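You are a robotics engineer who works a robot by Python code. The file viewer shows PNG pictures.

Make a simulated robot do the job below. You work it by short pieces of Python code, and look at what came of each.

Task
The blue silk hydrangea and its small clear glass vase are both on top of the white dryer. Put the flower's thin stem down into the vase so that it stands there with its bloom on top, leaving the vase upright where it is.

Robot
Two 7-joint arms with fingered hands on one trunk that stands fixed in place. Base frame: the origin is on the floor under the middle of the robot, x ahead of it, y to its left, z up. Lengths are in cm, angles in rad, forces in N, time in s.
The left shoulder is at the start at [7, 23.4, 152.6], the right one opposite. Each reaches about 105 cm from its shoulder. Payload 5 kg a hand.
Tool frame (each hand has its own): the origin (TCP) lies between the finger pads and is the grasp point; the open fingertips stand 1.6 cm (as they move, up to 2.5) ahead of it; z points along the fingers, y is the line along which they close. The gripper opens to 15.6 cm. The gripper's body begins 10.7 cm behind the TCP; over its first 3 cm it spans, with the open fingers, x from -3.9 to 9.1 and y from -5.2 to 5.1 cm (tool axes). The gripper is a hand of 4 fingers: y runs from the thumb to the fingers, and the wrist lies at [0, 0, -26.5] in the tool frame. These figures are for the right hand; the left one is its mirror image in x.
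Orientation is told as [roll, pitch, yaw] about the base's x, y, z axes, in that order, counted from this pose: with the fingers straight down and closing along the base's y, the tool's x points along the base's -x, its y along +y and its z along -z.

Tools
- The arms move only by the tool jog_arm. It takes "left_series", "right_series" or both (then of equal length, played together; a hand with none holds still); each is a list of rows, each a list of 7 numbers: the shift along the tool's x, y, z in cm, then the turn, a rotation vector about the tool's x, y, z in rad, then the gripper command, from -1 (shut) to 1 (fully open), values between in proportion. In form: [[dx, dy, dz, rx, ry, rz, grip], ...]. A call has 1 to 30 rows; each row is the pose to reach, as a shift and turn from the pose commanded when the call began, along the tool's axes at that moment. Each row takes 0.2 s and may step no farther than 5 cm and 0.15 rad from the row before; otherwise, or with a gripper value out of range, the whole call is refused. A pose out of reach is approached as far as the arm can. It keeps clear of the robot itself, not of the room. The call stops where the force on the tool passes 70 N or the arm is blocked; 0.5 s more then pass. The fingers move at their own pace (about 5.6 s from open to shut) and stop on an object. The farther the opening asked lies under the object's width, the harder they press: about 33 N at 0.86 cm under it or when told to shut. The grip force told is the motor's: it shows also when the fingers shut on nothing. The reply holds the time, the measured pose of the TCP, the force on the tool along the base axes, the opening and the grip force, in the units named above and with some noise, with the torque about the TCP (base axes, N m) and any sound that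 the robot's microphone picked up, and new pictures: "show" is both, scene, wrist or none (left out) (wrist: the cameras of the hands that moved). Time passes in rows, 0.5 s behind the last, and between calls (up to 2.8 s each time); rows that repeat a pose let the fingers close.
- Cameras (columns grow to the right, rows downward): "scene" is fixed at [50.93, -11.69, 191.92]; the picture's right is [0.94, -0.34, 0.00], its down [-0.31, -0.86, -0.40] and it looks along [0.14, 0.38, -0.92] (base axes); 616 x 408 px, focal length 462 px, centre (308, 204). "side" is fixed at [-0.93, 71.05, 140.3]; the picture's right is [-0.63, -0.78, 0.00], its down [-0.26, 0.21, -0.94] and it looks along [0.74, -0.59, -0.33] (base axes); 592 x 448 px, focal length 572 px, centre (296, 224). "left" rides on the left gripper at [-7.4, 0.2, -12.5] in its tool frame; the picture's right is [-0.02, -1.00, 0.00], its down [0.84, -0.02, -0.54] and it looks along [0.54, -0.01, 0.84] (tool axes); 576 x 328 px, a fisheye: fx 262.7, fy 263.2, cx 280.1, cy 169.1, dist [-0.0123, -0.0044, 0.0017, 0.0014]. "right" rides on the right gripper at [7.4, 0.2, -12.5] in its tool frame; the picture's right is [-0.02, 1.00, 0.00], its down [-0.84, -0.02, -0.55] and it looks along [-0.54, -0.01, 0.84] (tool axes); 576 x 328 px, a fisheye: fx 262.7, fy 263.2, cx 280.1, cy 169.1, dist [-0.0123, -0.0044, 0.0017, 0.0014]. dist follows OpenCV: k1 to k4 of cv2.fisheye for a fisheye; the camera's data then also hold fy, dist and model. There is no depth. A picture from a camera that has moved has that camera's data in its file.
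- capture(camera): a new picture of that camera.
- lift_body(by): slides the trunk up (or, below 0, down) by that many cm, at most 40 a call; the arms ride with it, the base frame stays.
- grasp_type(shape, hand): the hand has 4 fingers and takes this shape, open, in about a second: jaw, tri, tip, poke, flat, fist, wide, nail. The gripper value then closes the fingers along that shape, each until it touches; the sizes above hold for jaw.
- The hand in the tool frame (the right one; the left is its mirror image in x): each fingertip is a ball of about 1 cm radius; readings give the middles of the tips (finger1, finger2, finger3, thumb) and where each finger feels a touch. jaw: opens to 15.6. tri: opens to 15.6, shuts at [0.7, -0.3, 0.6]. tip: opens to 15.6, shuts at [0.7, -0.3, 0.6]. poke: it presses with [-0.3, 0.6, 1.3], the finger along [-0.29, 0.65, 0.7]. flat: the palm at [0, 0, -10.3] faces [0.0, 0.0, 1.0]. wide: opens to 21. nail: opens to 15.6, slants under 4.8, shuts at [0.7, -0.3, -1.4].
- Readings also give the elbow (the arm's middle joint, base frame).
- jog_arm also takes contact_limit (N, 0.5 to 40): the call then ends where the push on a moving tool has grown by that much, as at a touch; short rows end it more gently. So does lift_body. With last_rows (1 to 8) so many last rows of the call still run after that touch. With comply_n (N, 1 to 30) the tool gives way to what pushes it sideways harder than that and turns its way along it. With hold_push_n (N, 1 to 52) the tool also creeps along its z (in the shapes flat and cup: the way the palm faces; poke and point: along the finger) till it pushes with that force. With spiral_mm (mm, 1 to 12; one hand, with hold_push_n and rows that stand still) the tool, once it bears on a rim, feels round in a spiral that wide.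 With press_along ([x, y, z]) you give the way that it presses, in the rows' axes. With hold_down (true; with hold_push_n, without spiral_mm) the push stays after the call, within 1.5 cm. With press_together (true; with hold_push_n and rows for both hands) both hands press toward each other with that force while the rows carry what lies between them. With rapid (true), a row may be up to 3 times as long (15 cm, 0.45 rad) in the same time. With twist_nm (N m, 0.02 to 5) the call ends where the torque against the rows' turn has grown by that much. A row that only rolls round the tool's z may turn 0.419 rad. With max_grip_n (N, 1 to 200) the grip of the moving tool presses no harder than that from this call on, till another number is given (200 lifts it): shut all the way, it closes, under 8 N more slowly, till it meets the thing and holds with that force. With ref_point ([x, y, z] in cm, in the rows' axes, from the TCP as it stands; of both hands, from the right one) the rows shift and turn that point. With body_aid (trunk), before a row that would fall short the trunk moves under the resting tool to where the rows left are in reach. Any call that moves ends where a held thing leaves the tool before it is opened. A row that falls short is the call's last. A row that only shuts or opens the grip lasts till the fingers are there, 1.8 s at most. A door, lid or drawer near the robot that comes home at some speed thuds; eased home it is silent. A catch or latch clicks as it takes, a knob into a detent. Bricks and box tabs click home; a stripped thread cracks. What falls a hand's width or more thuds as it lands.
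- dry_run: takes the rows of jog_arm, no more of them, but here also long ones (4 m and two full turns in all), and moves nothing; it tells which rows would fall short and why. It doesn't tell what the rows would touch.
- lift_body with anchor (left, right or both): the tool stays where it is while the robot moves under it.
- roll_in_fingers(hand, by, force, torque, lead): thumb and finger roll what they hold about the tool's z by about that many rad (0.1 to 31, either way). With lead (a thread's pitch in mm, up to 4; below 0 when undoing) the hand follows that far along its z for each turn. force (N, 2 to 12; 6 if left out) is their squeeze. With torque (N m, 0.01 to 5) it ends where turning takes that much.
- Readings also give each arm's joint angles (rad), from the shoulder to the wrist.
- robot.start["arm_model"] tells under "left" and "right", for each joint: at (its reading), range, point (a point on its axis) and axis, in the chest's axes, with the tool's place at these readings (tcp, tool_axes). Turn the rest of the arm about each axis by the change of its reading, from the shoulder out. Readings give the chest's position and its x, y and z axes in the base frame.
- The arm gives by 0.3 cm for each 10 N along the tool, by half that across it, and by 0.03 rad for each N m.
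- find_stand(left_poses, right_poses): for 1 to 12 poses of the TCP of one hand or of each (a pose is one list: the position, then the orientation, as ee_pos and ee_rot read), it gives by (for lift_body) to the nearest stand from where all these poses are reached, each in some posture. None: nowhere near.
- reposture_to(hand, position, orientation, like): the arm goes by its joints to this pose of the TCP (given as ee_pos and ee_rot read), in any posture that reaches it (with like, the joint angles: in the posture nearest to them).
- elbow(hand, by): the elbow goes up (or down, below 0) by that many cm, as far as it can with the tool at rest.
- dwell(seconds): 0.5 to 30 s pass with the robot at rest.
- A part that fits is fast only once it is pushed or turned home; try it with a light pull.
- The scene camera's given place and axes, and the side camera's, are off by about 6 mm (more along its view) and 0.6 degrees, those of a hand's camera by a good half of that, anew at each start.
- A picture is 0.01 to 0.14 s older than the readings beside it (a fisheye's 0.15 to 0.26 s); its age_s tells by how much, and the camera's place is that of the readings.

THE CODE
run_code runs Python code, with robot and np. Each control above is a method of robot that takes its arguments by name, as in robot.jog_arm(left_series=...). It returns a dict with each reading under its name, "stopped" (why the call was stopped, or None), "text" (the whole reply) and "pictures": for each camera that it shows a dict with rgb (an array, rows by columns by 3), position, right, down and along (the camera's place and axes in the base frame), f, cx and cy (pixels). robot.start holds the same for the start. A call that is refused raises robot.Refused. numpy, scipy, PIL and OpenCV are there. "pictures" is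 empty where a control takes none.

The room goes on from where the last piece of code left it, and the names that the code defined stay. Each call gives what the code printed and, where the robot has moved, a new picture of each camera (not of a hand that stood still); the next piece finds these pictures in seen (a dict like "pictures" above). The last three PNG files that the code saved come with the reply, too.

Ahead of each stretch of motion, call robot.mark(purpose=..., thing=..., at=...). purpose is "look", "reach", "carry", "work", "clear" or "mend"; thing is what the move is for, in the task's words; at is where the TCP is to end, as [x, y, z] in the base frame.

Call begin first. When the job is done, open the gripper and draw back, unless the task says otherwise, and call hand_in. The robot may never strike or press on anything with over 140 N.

Request:
begin()

```text
The code runs in /workdir/runs/start0.
t: 0.0
left_ee_pos: [53.79, 50.88, 126.74]
left_ee_rot: [0.0, 0.002, 0.002]
left_ft_force: [1.0, 0.0, -0.7]
left_wrist_torque: [0.02, 0.0, 0.02]
left_finger_gap: 15.58
left_gripper_force: 0.1
left_shape: jaw
left_fingertips: [[-2.19, 8.78, 0.63], [2.23, 8.79, 0.59], [2.2, -8.77, 0.63], [-2.12, -8.76, 0.58]]
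left_joint angles: [-0.232, 2.044, -0.122, 1.634, -1.101, 1.201, -1.569]
left_elbow: [14.05, 54.79, 167.04]
right_ee_pos: [50.16, -23.42, 117.87]
right_ee_rot: [-0.001, 0.001, -0.001]
right_ft_force: [0.0, 0.6, 0.1]
right_wrist_torque: [-0.02, 0.0, 0.01]
right_finger_gap: 15.62
right_gripper_force: 0.1
right_shape: jaw
right_fingertips: [[2.23, 8.62, 0.56], [-2.15, 8.86, 0.53], [-2.14, -8.8, 0.63], [2.2, -8.81, 0.67]]
right_joint angles: [0.295, 0.775, -0.45, 2.269, 0.929, -2.002, -0.712]
right_elbow: [17.04, -46.93, 128.51]
trunk travel left (down, up): [-91.2, 2.8]
chest position: [-0.03, -0.03, 152.69]
chest axes: [[1.0, -0.0006, 0.0001], [0.0006, 1.0, -0.0002], [-0.0001, 0.0002, 1.0]]
at 0 s; pictures: scene, right, left, side
```

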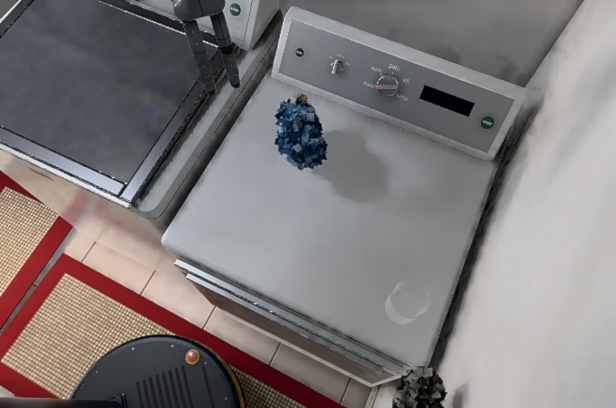

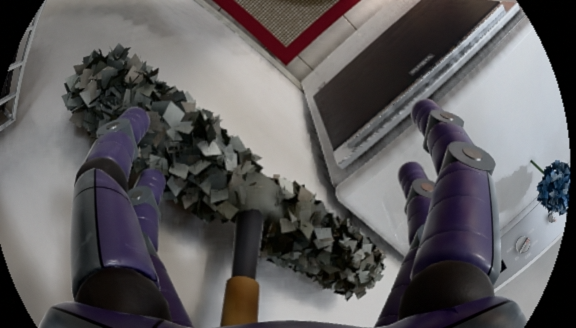

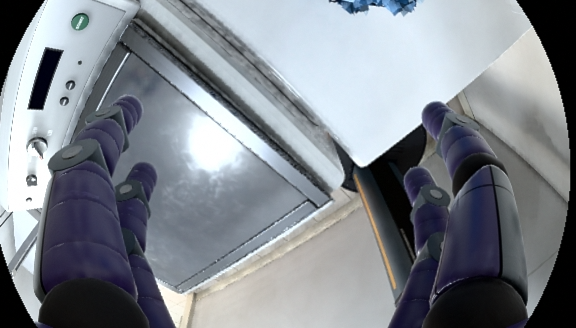

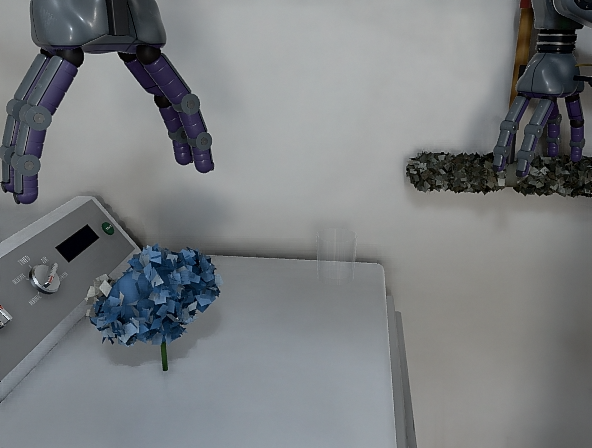

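```python
from PIL import Image
import cv2, json
S=robot.start
print(S.keys())
for k,v in S['pictures'].items():
    print(k,{a:(b if a!='rgb' else b.shape) for a,b in v.items()})
print(S['arm_model'])
def crop(p,box,name,s=6):
    im=Image.fromarray(p['rgb']).crop(box)
    im=im.resize((im.width*s,im.height*s),Image.BICUBIC); im.save(name)
P=S['pictures']
crop(P['scene'],(250,70,410,220),'a.png',6)
crop(P['side'],(70,220,250,390),'b.png',6)
crop(P['right'],(500,130,576,250),'c.png',8)
```

```text
dict_keys(['stopped', 'text', 't', 'left_ee_pos', 'left_ee_rot', 'left_ft_force', 'left_wrist_torque', 'left_finger_gap', 'left_gripper_force', 'left_shape', 'left_fingertips', 'left_joint angles', 'left_elbow', 'right_ee_pos', 'right_ee_rot', 'right_ft_force', 'right_wrist_torque', 'right_finger_gap', 'right_gripper_force', 'right_shape', 'right_fingertips', 'right_joint angles', 'right_elbow', 'trunk travel left (down, up)', 'chest position', 'chest axes', 'pictures', 'arm_model'])
scene {'position': array([ 50.93, -11.69, 191.92]), 'right': array([ 0.9408, -0.3391,  0.    ]), 'down': array([-0.3105, -0.8615, -0.4017]), 'along': array([ 0.1362,  0.3779, -0.9158]), 'f': 462.4, 'cx': 308.0, 'cy': 204.0, 'age_s': 0.049, 'rgb': (408, 616, 3)}
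right {'position': array([ 42.86, -23.23, 130.4 ]), 'right': array([ 0.0277,  0.9997, -0.002 ]), 'down': array([ 0.8386, -0.0221,  0.5442]), 'along': array([ 0.5439, -0.0168, -0.839 ]), 'f': 262.7, 'cx': 280.1, 'cy': 169.1, 'fy': 263.2, 'dist': array([-0.0123, -0.0044,  0.0017,  0.0014]), 'model': 'fisheye', 'age_s': 0.17, 'rgb': (328, 576, 3)}
left {'position': array([ 61.27,  51.19, 139.19]), 'right': array([ 2.270e-02, -9.997e-01, -5.000e-04]), 'down': array([-0.8383, -0.0192,  0.5449]), 'along': array([-0.5447, -0.0119, -0.8385]), 'f': 262.7, 'cx': 280.1, 'cy': 169.1, 'fy': 263.2, 'dist': array([-0.0123, -0.0044,  0.0017,  0.0014]), 'model': 'fisheye', 'age_s': 0.213, 'rgb': (328, 576, 3)}
side {'position': array([ -0.93,  71.05, 140.3 ]), 'right': array([-0.6252, -0.7805,  0.    ]), 'down': array([-0.259 ,  0.2075, -0.9433]), 'along': array([ 0.7363, -0.5897, -0.3319]), 'f': 572.4, 'cx': 296.0, 'cy': 224.0, 'age_s': 0.028, 'rgb': (448, 592, 3)}
{'left': {'at': [-0.23283, 2.04448, -0.12147, 1.63398, -1.1013, 1.20114, -1.56957], 'range': [[-1.15192, 2.96706], [-0.40143, 2.56563], [-2.56563, 2.56563], [0.03491, 2.51327], [-2.86234, 2.86234], [-2.00713, 2.00713], [-3.00197, 3.00197]], 'point': [[7.01, 15.67, 0.01], [7.01, 23.33, 0.01], [8.12, 32.71, 4.69], [13.79, 54.78, 14.52], [26.94, 57.69, 11.02], [53.73, 50.88, 0.63], [53.73, 50.88, -4.87]], 'axis': [[0.0, -1.0, -0.0002], [0.973, 0.0001, -0.2308], [-0.1053, -0.8898, -0.444], [-0.3218, 0.453, -0.8314], [-0.9324, 0.001, 0.3614], [0.0012, 1.0, 0.0002], [0.0001, -0.0002, 1.0]], 'slides': [False, False, False, False, False, False, False], 'tcp': [53.73, 50.88, -25.83], 'tool_axes': [[-1.0, 0.0, 0.0001], [0.0, 1.0, 0.0002], [-0.0001, 0.0002, -1.0]]}, 'right': {'at': [0.29461, 0.77458, -0.4496, 2.26875, 0.92921, -2.00172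, -0.71209], 'range': [[-1.15192, 2.96706], [-0.40143, 2.56563], [-2.56563, 2.56563], [0.03491, 2.51327], [-2.86234, 2.86234], [-2.00713, 2.00713], [-3.00197, 3.00197]], 'point': [[7.01, -15.73, 0.0], [7.01, -23.39, 0.0], [9.19, -30.76, -7.21], [17.41, -46.94, -24.14], [27.98, -38.75, -20.28], [50.2, -23.44, -8.29], [50.2, -23.45, -13.79]], 'axis': [[0.0, -1.0, -0.0002], [-0.957, 0.0001, -0.2902], [0.2075, -0.6992, -0.6842], [0.2331, -0.6439, 0.7287], [0.5946, 0.6873, 0.4171], [0.756, -0.6546, 0.001], [0.0003, -0.0011, -1.0]], 'slides': [False, False, False, False, False, False, False], 'tcp': [50.21, -23.47, -34.75], 'tool_axes': [[-1.0, 0.0016, -0.0003], [0.0016, 1.0, -0.0011], [0.0003, -0.0011, -1.0]]}}
at 0 s; pictures: a.png, b.png, c.png
```

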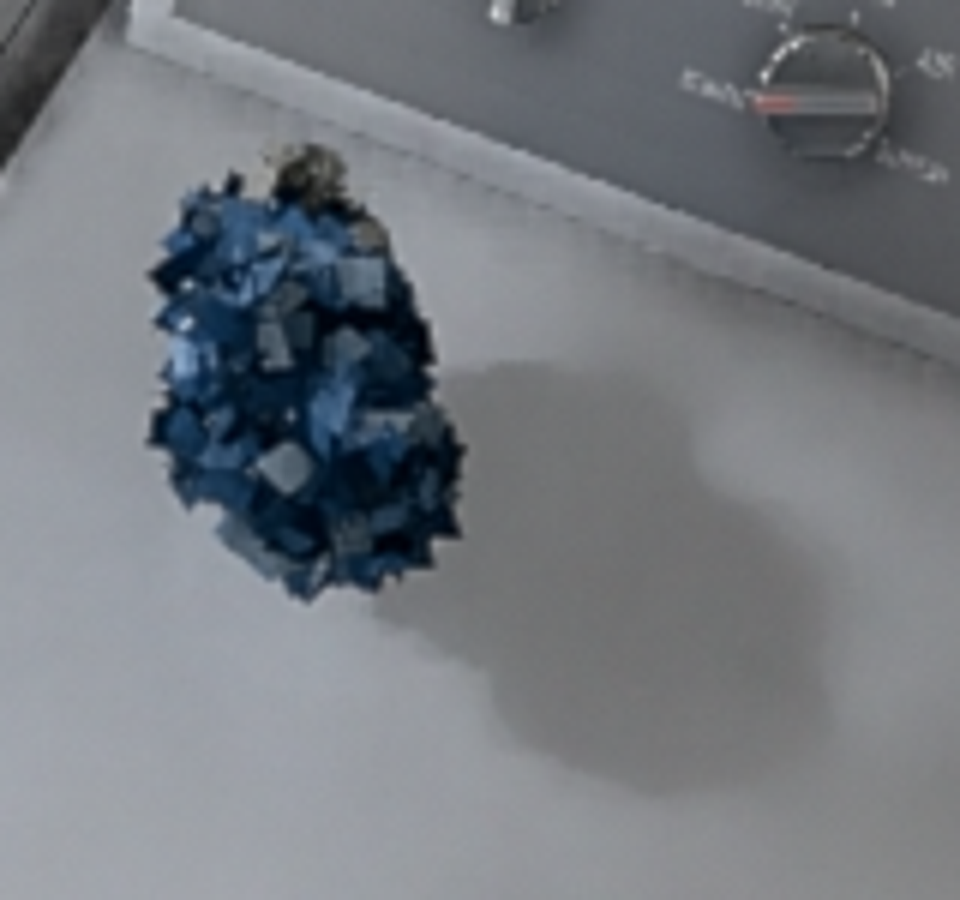

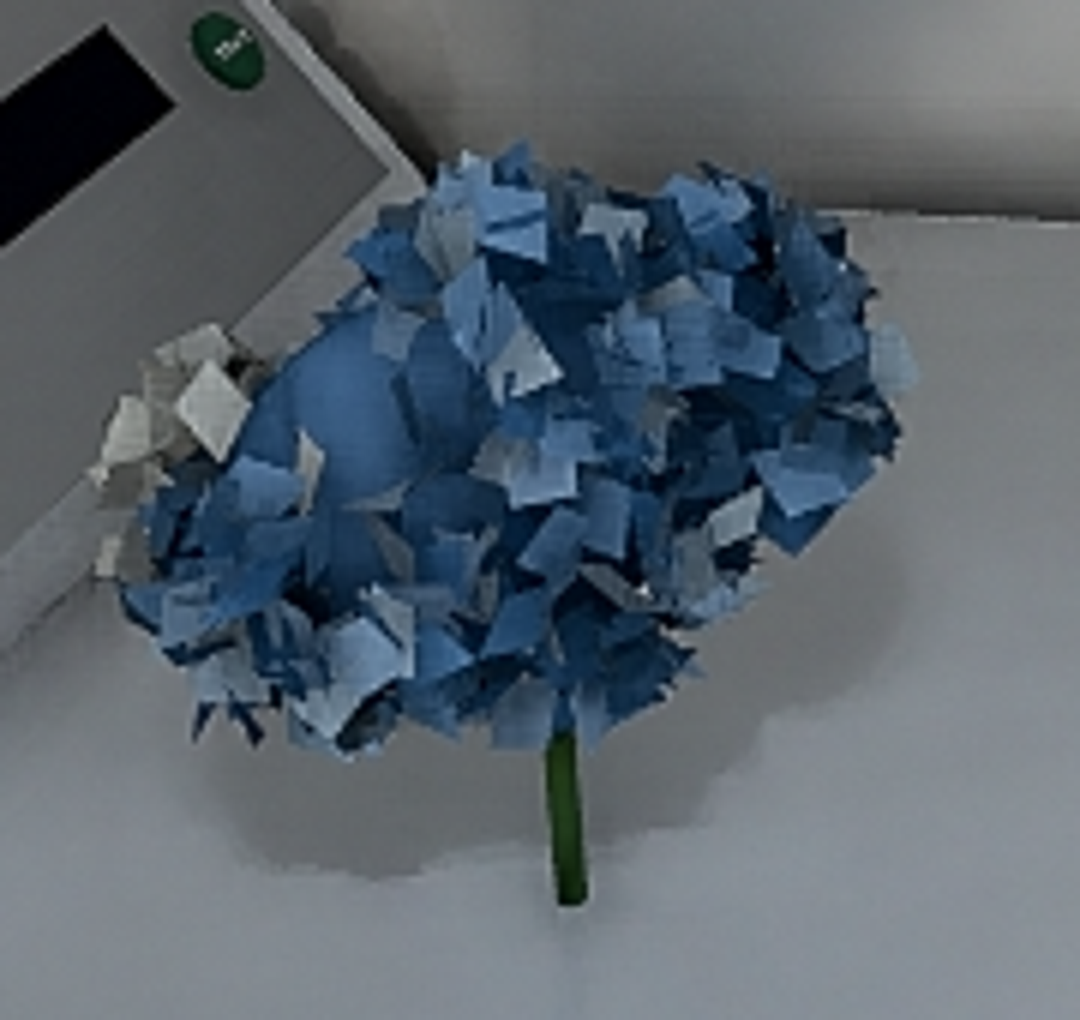

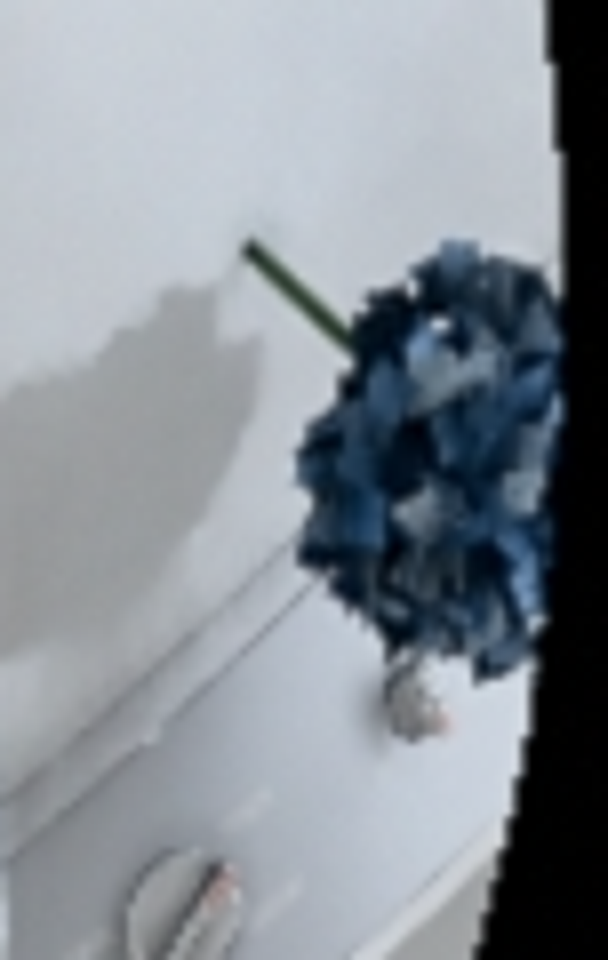

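```python
def ray(p,u,v):
    if p.get('model')=='fisheye':
        x=(u-p['cx'])/p['f']; y=(v-p['cy'])/p['fy']
        td=np.hypot(x,y); k=p['dist']; t=td
        for _ in range(20):
            t-= (t*(1+k[0]*t**2+k[1]*t**4+k[2]*t**6+k[3]*t**8)-td)/(1+3*k[0]*t**2+5*k[1]*t**4+7*k[2]*t**6+9*k[3]*t**8)
        d=np.array([np.sin(t)*x/td,np.sin(t)*y/td,np.cos(t)])
    else:
        d=np.array([(u-p['cx'])/p['f'],(v-p['cy'])/p['f'],1.])
    d=d[0]*np.array(p['right'])+d[1]*np.array(p['down'])+d[2]*np.array(p['along'])
    return np.array(p['position'],float),d/np.linalg.norm(d)
def proj(p,X):
    d=np.array(X,float)-p['position']; x,y,z=d@p['right'],d@p['down'],d@p['along']
    if p.get('model')=='fisheye':
        r=np.hypot(x,y); t=np.arctan2(r,z); k=p['dist']
        td=t*(1+k[0]*t**2+k[1]*t**4+k[2]*t**6+k[3]*t**8)
        return np.array([p['cx']+p['f']*td*x/r,p['cy']+p['fy']*td*y/r])
    return np.array([p['cx']+p['f']*x/z,p['cy']+p['f']*y/z])
def tri(*rs):
    A=np.zeros((3,3));b=np.zeros(3)
    for o,d in rs:
        M=np.eye(3)-np.outer(d,d);A+=M;b+=M@o
    X=np.linalg.solve(A,b)
    return X.round(2),[round(float(np.linalg.norm(np.cross(X-o,d))),2) for o,d in rs]
def onz(r,z):
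    o,d=r; return (o+d*(z-o[2])/d[2]).round(2)
print('stem tip',tri(ray(P['side'],70+571/6-.5,220+904/6-.5),ray(P['right'],500+247/8-.5,130+243/8-.5)))
print('stem up',tri(ray(P['side'],70+562/6-.5,220+735/6-.5),ray(P['right'],500+350/8-.5,130+345/8-.5)))
print('bloom',tri(ray(P['side'],154,295),ray(P['scene'],301,133)))
print('green btn',tri(ray(P['side'],107.5,228.2),ray(P['scene'],487.5,122)))
print('knob',tri(ray(P['side'],45,277),ray(P['scene'],387,86),ray(P['right'],522,245)))
print('corner',tri(ray(P['side'],383,264),ray(P['scene'],427,366),ray(P['right'],336,188)))
def cropc(p,box,name,s=8):
    a=p['rgb'][box[1]:box[3],box[0]:box[2]].astype(float)
    lo,hi=np.percentile(a,1),np.percentile(a,99.7)
    a=np.clip((a-lo)/(hi-lo),0,1)*255
    im=Image.fromarray(a.astype(np.uint8)); im=im.resize((im.width*s,im.height*s),Image.BICUBIC); im.save(name)
cropc(P['scene'],(375,268,440,335),'a.png',12)
cropc(P['side'],(300,210,375,295),'b.png',12)
cropc(P['right'],(320,130,500,300),'c.png',6)
```

```text
stem tip (array([67.28, 40.84, 91.75]), [0.45, 0.45])
stem up (array([67.25, 40.94, 96.98]), [0.02, 0.02])
bloom (array([ 68.34,  41.23, 104.14]), [0.04, 0.04])
green btn (array([111.4 ,  31.62,  99.94]), [0.16, 0.16])
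knob (array([93.23, 49.32, 99.7 ]), [0.55, 0.34, 0.82])
corner (array([ 75.16, -13.2 ,  91.04]), [0.83, 1.53, 1.76])
at 0 s; pictures: a.png, b.png, c.png
```

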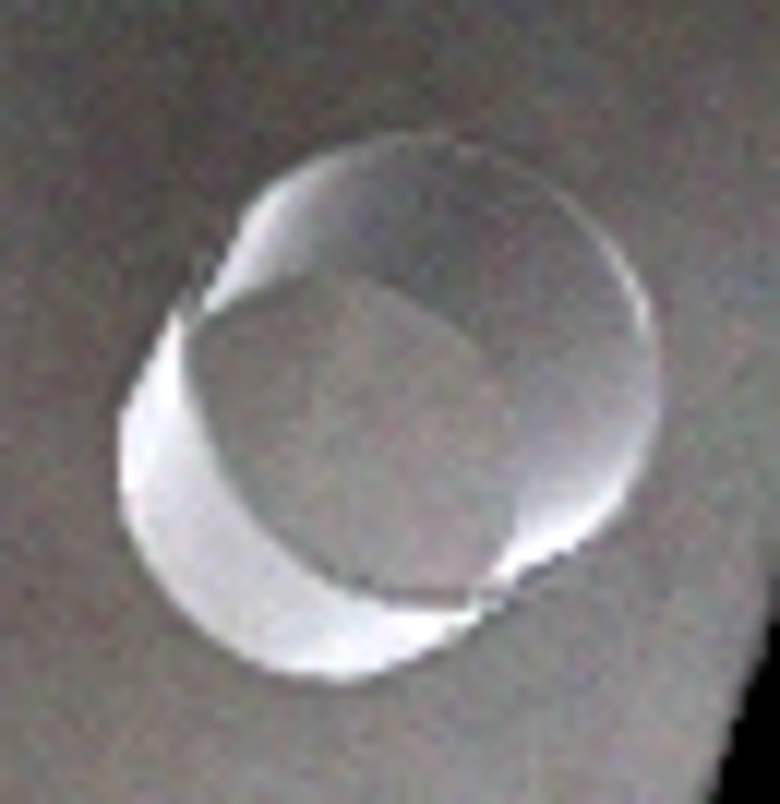

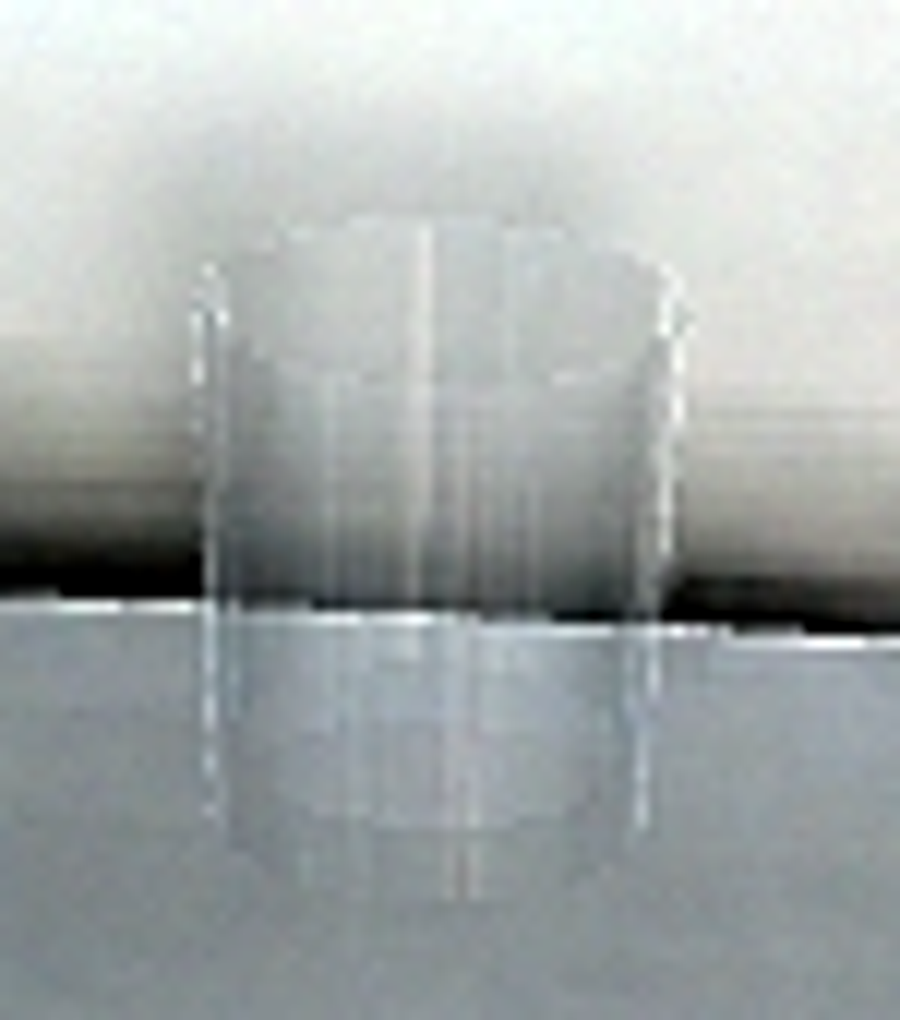

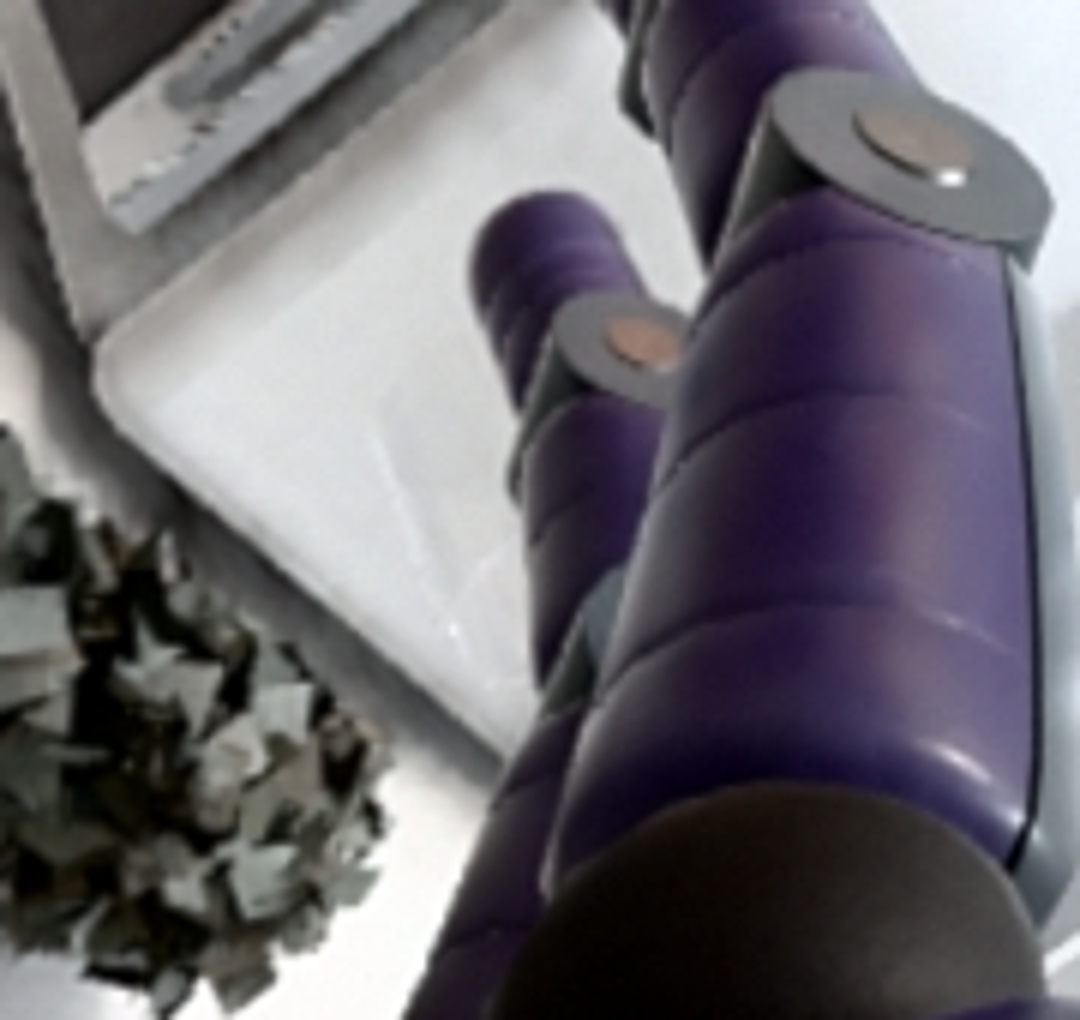

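```python
top=tri(ray(P['scene'],409.6,298.1),ray(P['side'],336,234.5));bot=tri(ray(P['scene'],401.1,307.2),ray(P['side'],335.3,277))
print(top,bot)
for X,w in((top[0],39.7),(bot[0],34)):
    print('dia',w*((X-P['scene']['position'])@P['scene']['along'])/462.4)
print('dia side',40*((top[0]-P['side']['position'])@P['side']['along'])/572.4)
for n,uv in dict(fl=(162,243),fr=(427,366),bl=(268,76),br=(497,163)).items(): print(n,onz(ray(P['scene'],*uv),91.7))
for uv in [(301,94),(275,115),(275,141),(301,170),(327,158),(327,144),(321,124),(311,106),(288,100)]: print(uv,onz(ray(P['scene'],*uv),104))
acc={}
for c in ['scene','side','left','right']:
    L=[robot.capture(camera=c)['pictures'][c] for i in range(4)]
    acc[c]=dict(L[-1]); acc[c]['rgb']=np.mean([l['rgb'] for l in L],0).round().astype(np.uint8)
crop(acc['scene'],(0,0,616,408),'a.png',2)
crop(acc['side'],(0,0,592,448),'b.png',2)
crop(acc['left'],(0,0,576,328),'c.png',2)
```

```text
(array([ 76.08,  -0.26, 101.4 ]), [0.29, 0.29]) (array([76.05, -0.28, 92.33]), [0.33, 0.33])
dia 7.782285482482698
dia 7.274831249999999
dia side 7.80327603074773
fl [31.19 31.82 91.7 ]
fr [ 76.5  -12.75  91.7 ]
bl [68.46 68.74 91.7 ]
br [113.36  24.25  91.7 ]
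(301, 94) [ 71.92  51.33 104.  ]
(275, 115) [ 64.44  47.86 104.  ]
(275, 141) [ 62.3   41.35 104.  ]
(301, 170) [ 65.29  32.59 104.  ]
(327, 158) [ 71.58  33.45 104.  ]
(327, 144) [ 72.83  36.74 104.  ]
(321, 124) [ 73.41  42.06 104.  ]
(311, 106) [ 72.96  47.4  104.  ]
(288, 100) [ 68.54  50.76 104.  ]
at 0 s; pictures: a.png, b.png, c.png
```

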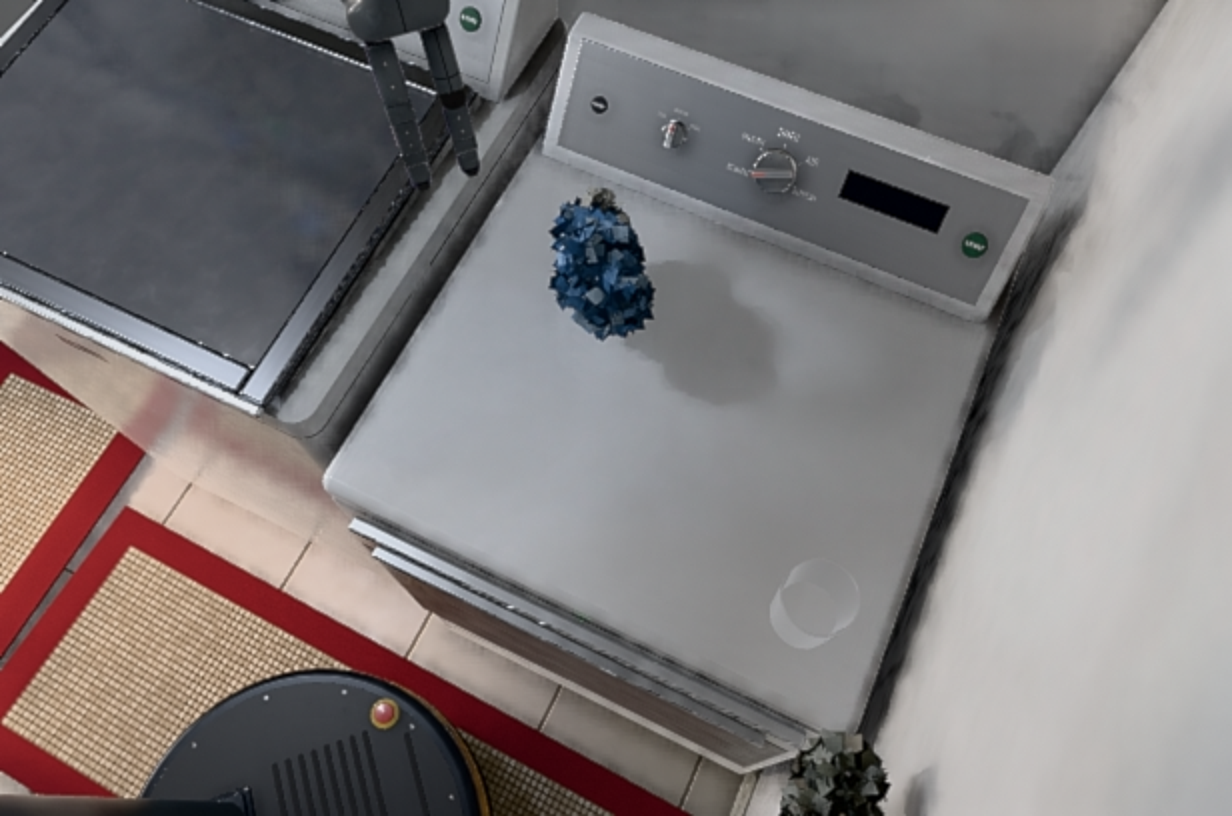

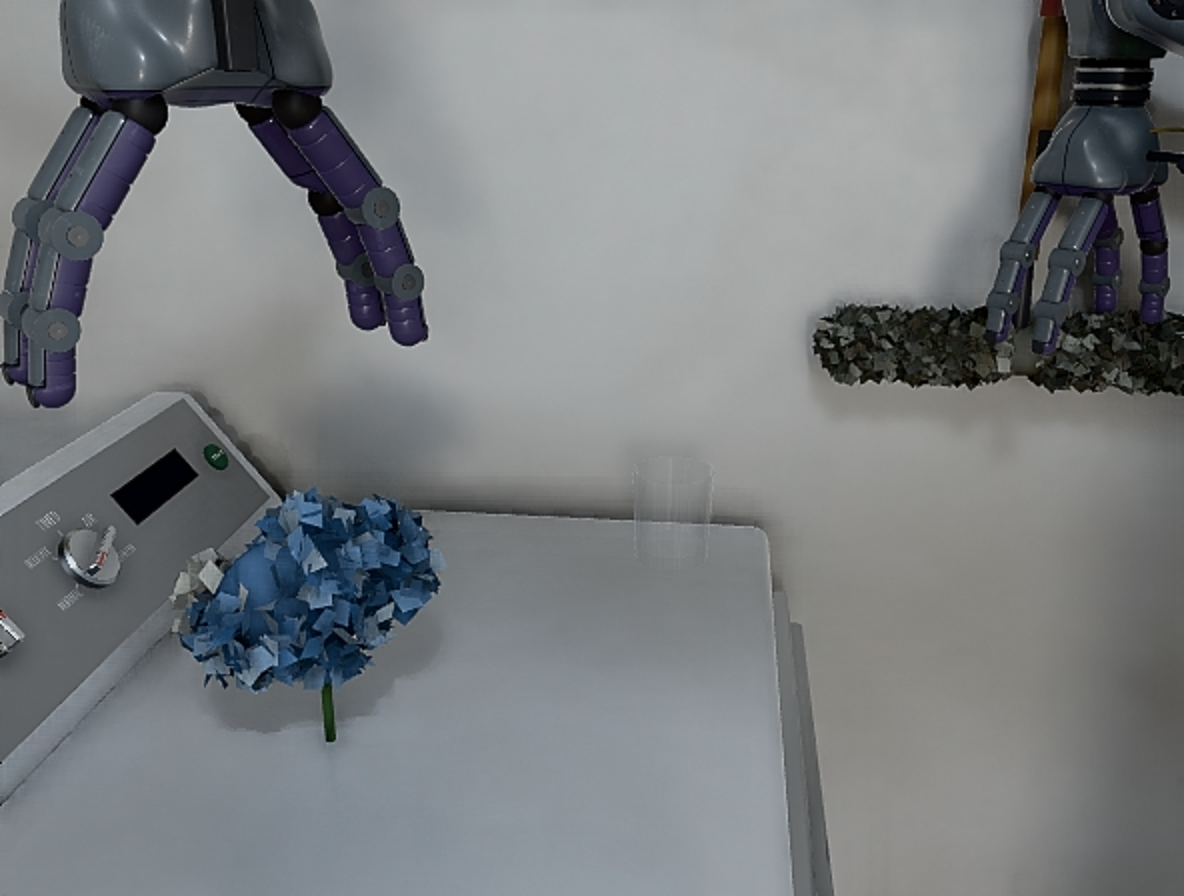

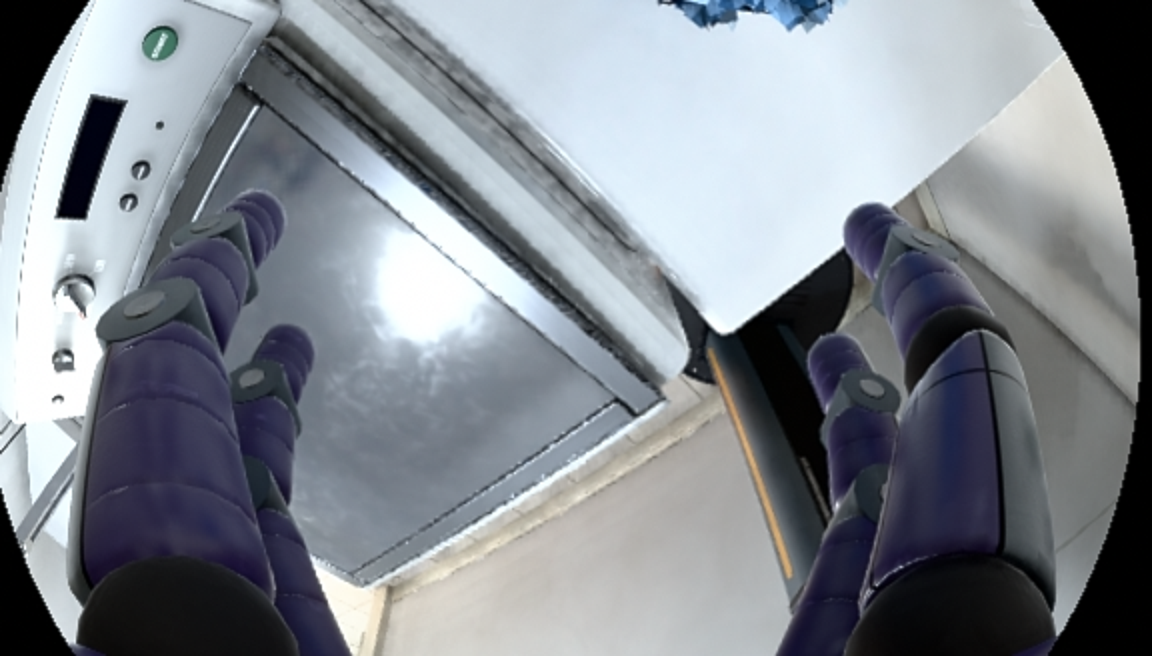

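```python
from scipy import ndimage as ni
from scipy.spatial.transform import Rotation as Ro, Slerp
def bluemask(p):
    a=p['rgb'].astype(float)
    m=((a[...,2]-a[...,0])>0.25*a[...,2])&(a[...,1]>a[...,0]+3)
    m=ni.binary_closing(m,iterations=2); m=ni.binary_fill_holes(m)
    l,n=ni.label(m); s=ni.sum(m,l,range(1,n+1))
    return l==(np.argmax(s)+1)
def projN(p,X):
    d=X-p['position']; x,y,z=d@p['right'],d@p['down'],d@p['along']
    if p.get('model')=='fisheye':
        r=np.hypot(x,y); t=np.arctan2(r,z); k=p['dist']
        td=t*(1+k[0]*t**2+k[1]*t**4+k[2]*t**6+k[3]*t**8)
        return p['cx']+p['f']*td*x/r,p['cy']+p['fy']*td*y/r
    return p['cx']+p['f']*x/z,p['cy']+p['f']*y/z
g=np.mgrid[58:80:.3,28:56:.3,93:116:.3].reshape(3,-1).T
ok=np.ones(len(g),bool)
for c in ['scene','side','right']:
    m=bluemask(acc[c])
    if c=='right': m[160:216,567:]=True
    u,v=projN(acc[c],g); u=np.clip(u.round().astype(int),0,m.shape[1]-1); v=np.clip(v.round().astype(int),0,m.shape[0]-1)
    ok&=m[v,u]
V=g[ok]; print(V.mean(0),V.min(0),V.max(0)); w,e=np.linalg.eigh(np.cov(V.T)); print(np.sqrt(5*w),e)
for y in np.arange(33,51,2):
    s=V[abs(V[:,1]-y)<.5]
    if len(s): print(y,s.min(0)[[0,2]].round(1),s.max(0)[[0,2]].round(1),s.mean(0)[[0,2]].round(1))
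R0=np.diag([-1.,1,-1])
def Rm(rpy): return Ro.from_euler('xyz',rpy).as_matrix()@R0
def rows_from(p0,Ra,poses):
    return [list(Ra.T@(np.array(p)-p0))+list(Ro.from_matrix(Ra.T@R).as_rotvec())+[float(gr)] for p,R,gr in poses]
p0=np.array(S['left_ee_pos']);Ra=Rm(S['left_ee_rot'])
Rg=Rm([0,0,np.pi/2])
print(robot.dry_run(left_series=rows_from(p0,Ra,[([68,41,119],Rg,1),([68,41,103],Rg,1),([68,41,118],Rg,1),([76.5,0,118],Rg,1),([76.5,0,105],Rg,1)]))['text'])
```

```text
[ 67.80840878  41.28436468 104.09904676] [61.3 31.6 95.4] [ 75.1  50.8 113.4]
[ 5.19326279  7.3935613  10.09890467] [[ 0.88984947  0.29209301  0.35049906]
 [-0.0632489  -0.68182006  0.72878047]
 [ 0.45184897 -0.6706736  -0.58824266]]
33 [ 64. 102.] [ 70.3 108.6] [ 67.5 105.6]
35 [61.9 99.9] [ 71.2 110.1] [ 66.9 105.4]
37 [61.3 99. ] [ 72.1 111.9] [ 66.8 105.4]
39 [61.6 97.8] [ 73.3 112.2] [ 67.2 104.6]
41 [62.2 96.9] [ 73.6 112.8] [ 67.5 104.3]
43 [62.5 95.7] [ 73.9 113.1] [ 68.1 103.9]
45 [63.7 95.4] [ 74.5 111.9] [ 68.9 102.8]
47 [64.3 95.7] [ 75.1 109.2] [ 69.1 102.3]
49 [64.9 99. ] [ 73.3 106.8] [ 68.2 102.9]
left hand would fall short: row 2, 4, 5 (row 2: joint 1, 2 at its end (1 is at the shoulder); short by 3.6 cm and 0.0 rad; another posture of the arm reaches the last pose; with body_aid the robot looks for a place from which the rows are in reach)
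left fingertips at the last pose, as now bent (base frame): [[67.6, 2.2, 104.5], [67.6, -2.2, 104.5], [85.2, -2.2, 104.5], [85.2, 2.2, 104.5]]
at 0 s; pictures: scene, side
```

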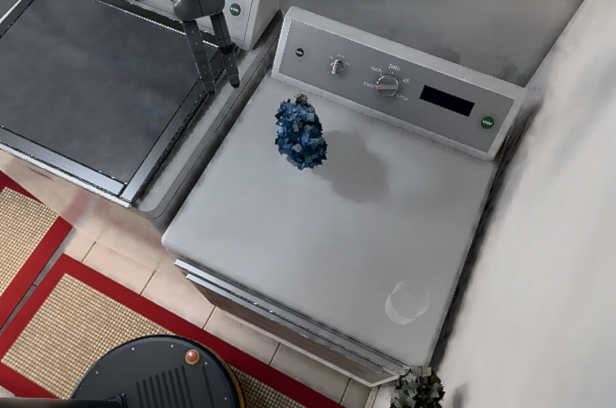

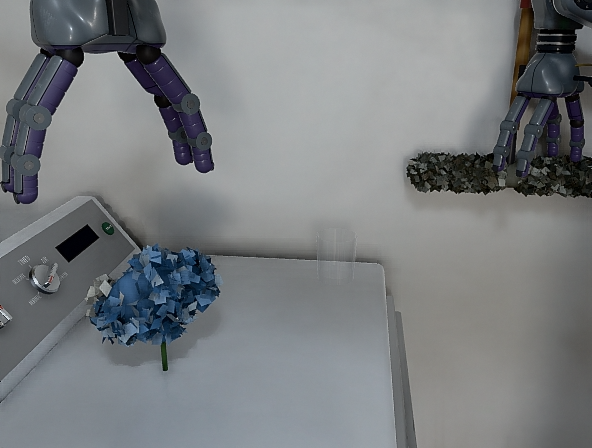

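```python
AM=S['arm_model']['left']
def fk(q,cz=152.69):
    T=np.eye(4); pts=[]
    for i in range(7):
        a=np.array(AM['axis'][i]);a/=np.linalg.norm(a);pt=np.array(AM['point'][i])
        pts.append(T[:3,:3]@pt+T[:3,3]+[0,0,cz])
        R=Ro.from_rotvec(a*(q[i]-AM['at'][i])).as_matrix();M=np.eye(4);M[:3,:3]=R;M[:3,3]=pt-R@pt;T=T@M
    return T[:3,:3]@AM['tcp']+T[:3,3]+[0,0,cz],T[:3,:3]@np.array(AM['tool_axes']).T,np.array(pts)
def rpy(R): return Ro.from_matrix(R@R0.T).as_euler('xyz')
Rz=lambda a:Ro.from_euler('z',a,degrees=True).as_matrix()
Ry=lambda a:Ro.from_euler('y',a,degrees=True).as_matrix()
Rx=lambda a:Ro.from_euler('x',a,degrees=True).as_matrix()
print('mop end',tri(ray(P['side'],412,173),ray(P['right'],372,275)), 'mop mid',tri(ray(P['side'],511,175),ray(P['right'],258,190)))
for lean in (0,15,25,35):
    Rg=Rz(-10)@Ry(-lean)@Rz(90)@R0
    Rv=Rz(-15)@Rg
    print(lean,Rg[:,2].round(2),robot.dry_run(left_series=rows_from(p0,Ra,[(np.array([68,41,103])-15*Rg[:,2],Rg,1),([68,41,103],Rg,1),([68,41,117],Rg,1),([76.5,0,117],Rv,1),([76.5,0,105],Rv,1)]))['text'])
    print(robot.find_stand(left_poses=[[68,41,103]+list(rpy(Rg)),[76.5,0,117]+list(rpy(Rv)),[76.5,0,105]+list(rpy(Rv))])['text'])
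```

```text
mop end (array([ 68.77, -13.12, 113.37]), [0.36, 0.36]) mop mid (array([ 55.45, -25.48, 113.51]), [0.27, 0.27])
0 [ 0.  0. -1.] left hand would fall short: row 2, 4, 5 (row 2: joint 1, 2 at its end (1 is at the shoulder); short by 3.8 cm and 0.0 rad; another posture of the arm reaches the last pose; with body_aid the robot looks for a place from which the rows are in reach)
left fingertips at the last pose, as now bent (base frame): [[69.3, 5.7, 104.5], [67.5, 1.7, 104.5], [83.4, -5.7, 104.5], [85.3, -1.8, 104.5]]
by: -20.0
15 [ 0.25 -0.04 -0.97] left hand would fall short: row 4, 5 (row 4: joint 1, 2 at its end (1 is at the shoulder); short by 16.5 cm and 0.105 rad; another posture of the arm reaches the last pose; with body_aid the robot looks for a place from which the rows are in reach)
left fingertips at the last pose, as now bent (base frame): [[69.8, 5.5, 102.2], [67.9, 1.5, 102.2], [83.3, -5.7, 106.8], [85.1, -1.7, 106.8]]
by: -10.0
25 [ 0.42 -0.07 -0.91] left hand would fall short: row 4, 5 (row 4: joint 1, 2 at its end (1 is at the shoulder); short by 12.8 cm and 0.07 rad; another posture of the arm reaches the last pose; with body_aid the robot looks for a place from which the rows are in reach)
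left fingertips at the last pose, as now bent (base frame): [[70.3, 5.2, 100.8], [68.5, 1.3, 100.8], [82.9, -5.5, 108.3], [84.8, -1.5, 108.3]]
by: -10.0
35 [ 0.56 -0.1  -0.82] every row is in reach
left fingertips at the last pose, as now bent (base frame): [[71.1, 4.9, 99.5], [69.2, 0.9, 99.5], [82.3, -5.2, 109.6], [84.1, -1.2, 109.7]]
by: 0.0
at 0 s; pictures: scene, side
```

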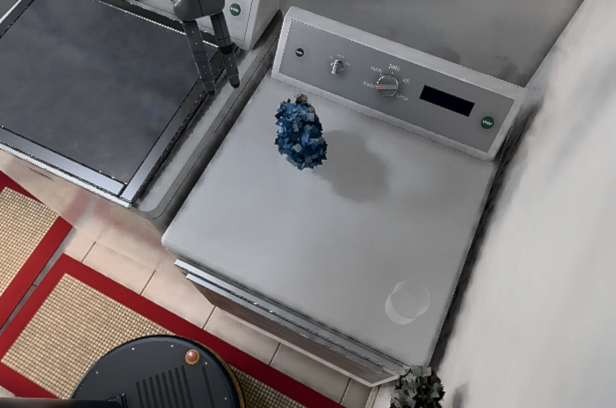

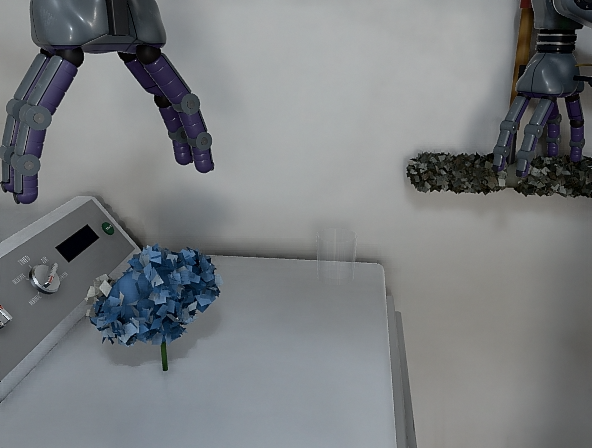

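```python
from scipy.optimize import least_squares
rg=np.array(AM['range']); q0=np.array(S['left_joint angles'])
def ik(p,R,qn,w=0.02):
    def f(q):
        a,b,_=fk(q); return np.r_[a-p,30*Ro.from_matrix(b@R.T).as_rotvec(),w*(q-qn)]
    r=least_squares(f,np.clip(qn,rg[:,0]+.03,rg[:,1]-.03),bounds=(rg[:,0]+.02,rg[:,1]-.02)); return r.x,np.linalg.norm(r.fun[:6])
print('reach',[(a,round(float(np.linalg.norm(np.subtract(*fk(np.r_[q0[:3],a,q0[4:]])[2][[5,1]]))),1)) for a in (.04,.2,.4,.6,.8,1.,1.2)])
np.set_printoptions(suppress=True,precision=2,linewidth=160)
for tilt,turn in ((20,30),(25,35),(30,30),(-20,-80),(-25,-80)):
    Rg=Rz(-10)@Rx(-tilt)@Rz(90)@R0; Rv=Rz(turn)@Rg
    G=np.array([68,41,103.])
    poses=[(G-16*Rg[:,2],Rg,1),(G,Rg,1),(G+[0,0,13],Rg,1),([76.5,0,116],Rv,1),([76.5,0,105],Rv,1)]
    print(tilt,turn,Rg[:,2],robot.dry_run(left_series=rows_from(p0,Ra,poses))['text'].split('\n')[0])
    q=np.array([0.9,0.8,-1.0,1.1,-1.0,1.0,0])
    for p,R,_ in poses:
        q,e=ik(np.array(p),R,q); print('   ',q,round(e,2),fk(q)[2][3])
```

```text
reach [(0.04, 77.7), (0.2, 77.4), (0.4, 76.4), (0.6, 74.6), (0.8, 72.0), (1.0, 68.8), (1.2, 64.9)]
20 30 [-0.06 -0.34 -0.94] left hand would fall short: row 2, 3, 4, 5 (row 2: joint 1, 2 at its end (1 is at the shoulder); short by 11.1 cm and 0.0 rad; another posture of the arm reaches the last pose; with body_aid the robot looks for a place from which the rows are in reach)
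    [ 1.21  0.97 -1.23  0.8  -1.42  1.59 -0.38] 0.0 [ 28.48  50.5  145.88]
    [ 1.01  0.86 -1.25  0.76 -1.39  1.35 -0.4 ] 0.0 [ 29.03  47.91 140.19]
    [ 1.15  0.99 -1.22  0.97 -1.41  1.52 -0.25] 0.0 [ 27.35  51.08 144.83]
    [ 1.25  0.39 -1.31  0.97 -1.67  1.24  0.86] 0.0 [ 39.29  33.63 142.82]
    [ 1.13  0.31 -1.33  0.8  -1.68  1.1   0.75] 0.0 [ 38.48  30.91 138.63]
25 35 [-0.07 -0.42 -0.91] left hand would fall short: row 1, 2, 3, 4, 5 (row 1: joint 1, 2 at its end (1 is at the shoulder); short by 0.8 cm and 0.052 rad; another posture of the arm reaches the last pose; with body_aid the robot looks for a place from which the rows are in reach)
    [ 1.22  0.91 -1.24  0.63 -1.35  1.63 -0.49] 0.0 [ 29.96  49.15 145.47]
    [ 1.01  0.82 -1.25  0.66 -1.31  1.4  -0.48] 0.0 [ 29.76  46.94 139.64]
    [ 1.14  0.97 -1.22  0.9  -1.33  1.54 -0.32] 0.0 [ 27.76  50.64 144.39]
    [ 1.21  0.45 -1.29  1.06 -1.66  1.15  0.95] 0.0 [ 38.17  35.93 141.93]
    [ 1.09  0.38 -1.32  0.9  -1.67  1.    0.83] 0.0 [ 37.36  33.33 137.72]
30 30 [-0.09 -0.49 -0.87] left hand would fall short: row 1, 2, 3, 4, 5 (row 1: joint 1, 2 at its end (1 is at the shoulder); short by 3.2 cm and 0.244 rad; another posture of the arm reaches the last pose; with body_aid the robot looks for a place from which the rows are in reach)
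    [ 1.25  0.81 -1.27  0.38 -1.29  1.7  -0.63] 0.0 [ 32.5   46.55 145.16]
    [ 1.01  0.77 -1.25  0.52 -1.23  1.46 -0.57] 0.0 [ 30.86  45.5  139.08]
    [ 1.13  0.95 -1.22  0.82 -1.25  1.58 -0.38] 0.0 [ 28.34  50.04 143.93]
    [ 1.19  0.49 -1.3   1.06 -1.55  1.09  0.79] 0.0 [ 37.5   37.01 141.34]
    [ 1.06  0.4  -1.31  0.89 -1.54  0.96  0.64] 0.0 [ 36.73  34.18 137.06]
-20 -80 [ 0.06  0.34 -0.94] left hand would fall short: row 2, 3, 4, 5 (row 2: joint 1, 2 at its end (1 is at the shoulder); short by 6.5 cm and 0.0 rad; another posture of the arm reaches the last pose; with body_aid the robot looks for a place from which the rows are in reach)
    [ 1.31  0.93 -1.39  1.44 -2.05  1.64  0.32] 0.0 [ 29.97  49.58 147.32]
    [ 1.14  0.87 -1.44  1.2  -2.11  1.36  0.25] 0.0 [ 29.99  48.16 142.66]
    [ 1.29  0.97 -1.38  1.36 -2.06  1.56  0.22] 0.0 [ 28.7   50.59 147.02]
    [ 1.34  0.35 -1.44  1.15 -2.05  1.29 -0.73] 0.0 [ 40.29  32.37 145.19]
    [ 1.21  0.29 -1.49  1.01 -2.11  1.12 -0.75] 0.0 [ 39.54  30.11 140.81]
-25 -80 [ 0.07  0.42 -0.91] left hand would fall short: row 2, 3, 4, 5 (row 2: joint 1, 2 at its end (1 is at the shoulder); short by 9.0 cm and 0.0 rad; another posture of the arm reaches the last pose; with body_aid the robot looks for a place from which the rows are in reach)
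    [ 1.33  0.89 -1.43  1.46 -2.12  1.68  0.39] 0.0 [ 31.16  48.5  147.33]
    [ 1.17  0.85 -1.49  1.22 -2.18  1.38  0.32] 0.0 [ 30.73  47.53 142.83]
    [ 1.31  0.95 -1.43  1.39 -2.12  1.59  0.27] 0.0 [ 29.36  50.11 147.3 ]
    [ 1.35  0.39 -1.48  1.24 -2.11  1.23 -0.65] 0.0 [ 39.99  33.66 145.53]
    [ 1.22  0.32 -1.54  1.1  -2.19  1.07 -0.64] 0.0 [ 39.35  31.4  141.11]
at 0 s; pictures: scene, side
```

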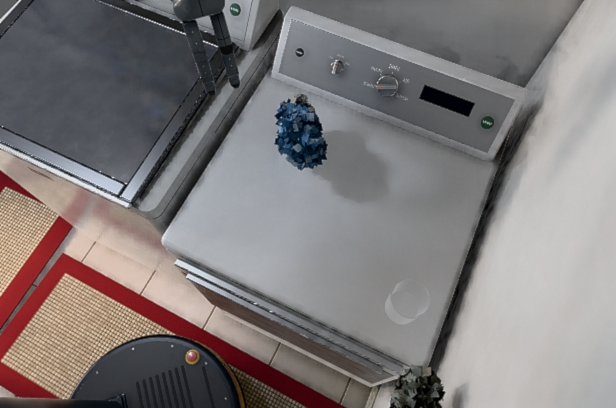

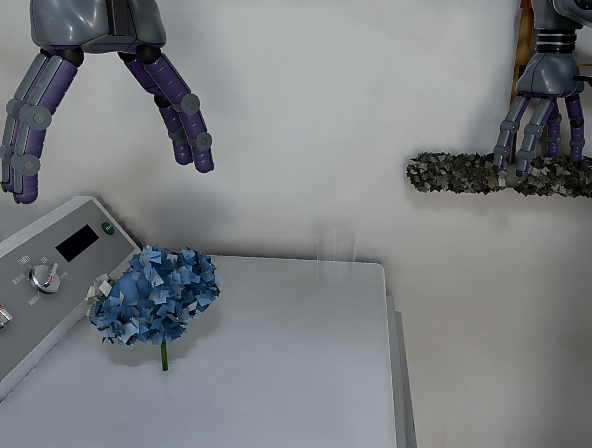

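```python
Rg=Rz(-10)@Rx(-15)@Ry(-8)@Rz(90)@R0; Rv=Rz(28)@Rg
G=np.array([68,41,103.]); H=G-17*Rg[:,2]
q=np.array([0.9,0.9,-1.0,1.1,-1.2,1.2,-.4]);qs=[]
for p,R in [(H,Rg),(G,Rg),(G+[0,0,13],Rg),([76.5,0,116],Rv),([76.5,0,105],Rv),(np.array([76.5,0,105])-18*Rv[:,2],Rv)]:
    q,e=ik(np.array(p),R,q); qs.append(q); print(np.array(p),q,round(e,2),fk(q)[2][3])
for s in np.linspace(0,1,11):
    a,b,pts=fk(q0+(qs[0]-q0)*s); print(round(s,1),a,b[:,2],min((a+b@[x,y,1.6])[2] for x in(-3,3) for y in(-9.7,9.7)).round(1),pts[3])
print('washer start button',tri(ray(P['scene'],235,9.5),ray(P['left'],80,21.5)))
print('dryer panel top',onz(ray(P['scene'],292,7),108))
```

```text
[ 66.43  45.7  119.26] [ 1.03  1.18 -1.05  1.19 -1.47  1.43 -0.22] 0.0 [ 21.61  54.72 145.82]
[ 68.  41. 103.] [ 0.88  0.98 -1.11  1.02 -1.51  1.19 -0.28] 0.0 [ 24.82  50.95 139.84]
[ 68.  41. 116.] [ 1.01  1.1  -1.07  1.19 -1.51  1.38 -0.16] 0.0 [ 23.53  53.33 144.18]
[ 76.5   0.  116. ] [ 1.2   0.37 -1.21  1.07 -1.94  1.3   0.96] 0.0 [ 38.98  33.28 141.53]
[ 76.5   0.  105. ] [ 1.09  0.31 -1.25  0.92 -1.98  1.13  0.89] 0.0 [ 37.97  31.08 137.63]
[ 72.69   3.61 122.22] [ 1.23  0.54 -1.17  1.32 -1.89  1.4   1.03] 0.0 [ 37.27  38.8  143.17]
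0.0 [ 53.73  50.88 126.87] [ 0. -0. -1.] 125.3 [ 13.77  54.79 167.2 ]
0.1 [ 53.37  54.3  126.95] [ 0.04 -0.03 -1.  ] 124.9 [ 11.52  56.14 164.9 ]
0.2 [ 53.07  56.73 126.29] [ 0.07 -0.06 -1.  ] 123.7 [  9.94  57.19 162.21]
0.3 [ 53.07  58.12 125.04] [ 0.09 -0.1  -0.99] 122.1 [  9.09  57.94 159.28]
0.4 [ 53.55  58.49 123.46] [ 0.11 -0.15 -0.98] 120.1 [  9.01  58.38 156.29]
0.5 [ 54.59  57.92 121.78] [ 0.12 -0.19 -0.97] 118.0 [  9.68  58.52 153.41]
0.6 [ 56.19  56.51 120.25] [ 0.12 -0.23 -0.97] 116.2 [ 11.06  58.34 150.8 ]
0.7 [ 58.29  54.41 119.1 ] [ 0.12 -0.26 -0.96] 114.9 [ 13.07  57.86 148.63]
0.8 [ 60.78  51.78 118.48] [ 0.11 -0.28 -0.95] 114.4 [ 15.59  57.09 147.01]
0.9 [ 63.53  48.82 118.51] [ 0.1  -0.29 -0.95] 114.6 [ 18.49  56.04 146.06]
1.0 [ 66.43  45.7  119.26] [ 0.09 -0.28 -0.96] 115.7 [ 21.61  54.72 145.82]
washer start button (array([ 65.34,  85.23, 100.75]), [0.03, 0.03])
dryer panel top [ 77.52  73.58 108.  ]
at 0 s; pictures: none, as the robot has not moved
```

```python
robot.mark(purpose='reach',thing='blue silk hydrangea',at=[float(v) for v in H])
r=robot.reposture_to(hand='left',position=[float(v) for v in H],orientation=[float(v) for v in rpy(Rg)],like=[float(v) for v in qs[0]])
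print(r['text'])
```

```text
t: 4.6
left_ee_pos: [66.47, 45.72, 119.18]
left_ee_rot: [-0.14, 0.261, 1.396]
left_ft_force: [0.0, 0.1, 0.1]
left_wrist_torque: [-0.02, -0.02, 0.01]
left_finger_gap: 15.58
left_gripper_force: 0.0
left_shape: jaw
left_fingertips: [[-2.19, 8.78, 0.63], [2.23, 8.79, 0.59], [2.2, -8.77, 0.63], [-2.12, -8.76, 0.58]]
left_joint angles: [1.014, 1.173, -1.023, 1.189, -1.485, 1.438, -0.222]
left_elbow: [21.35, 54.69, 145.35]
right_ee_pos: [50.18, -23.4, 117.86]
right_ee_rot: [-0.001, 0.001, -0.001]
right_ft_force: [0.2, 0.1, 0.1]
right_wrist_torque: [0.01, 0.0, -0.02]
right_finger_gap: 15.62
right_gripper_force: 0.0
right_shape: jaw
right_fingertips: [[2.23, 8.62, 0.56], [-2.15, 8.86, 0.53], [-2.14, -8.8, 0.63], [2.2, -8.81, 0.67]]
right_joint angles: [0.293, 0.775, -0.45, 2.269, 0.929, -2.0, -0.712]
right_elbow: [17.04, -46.93, 128.51]
the right forearm leant on something, up to 6 N
trunk travel left (down, up): [-91.2, 2.8]
chest position: [-0.02, -0.04, 152.73]
chest axes: [[1.0, 0.0, -0.0002], [0.0, 1.0, -0.0002], [0.0002, 0.0002, 1.0]]
at 5 s; pictures: scene, left, side
```

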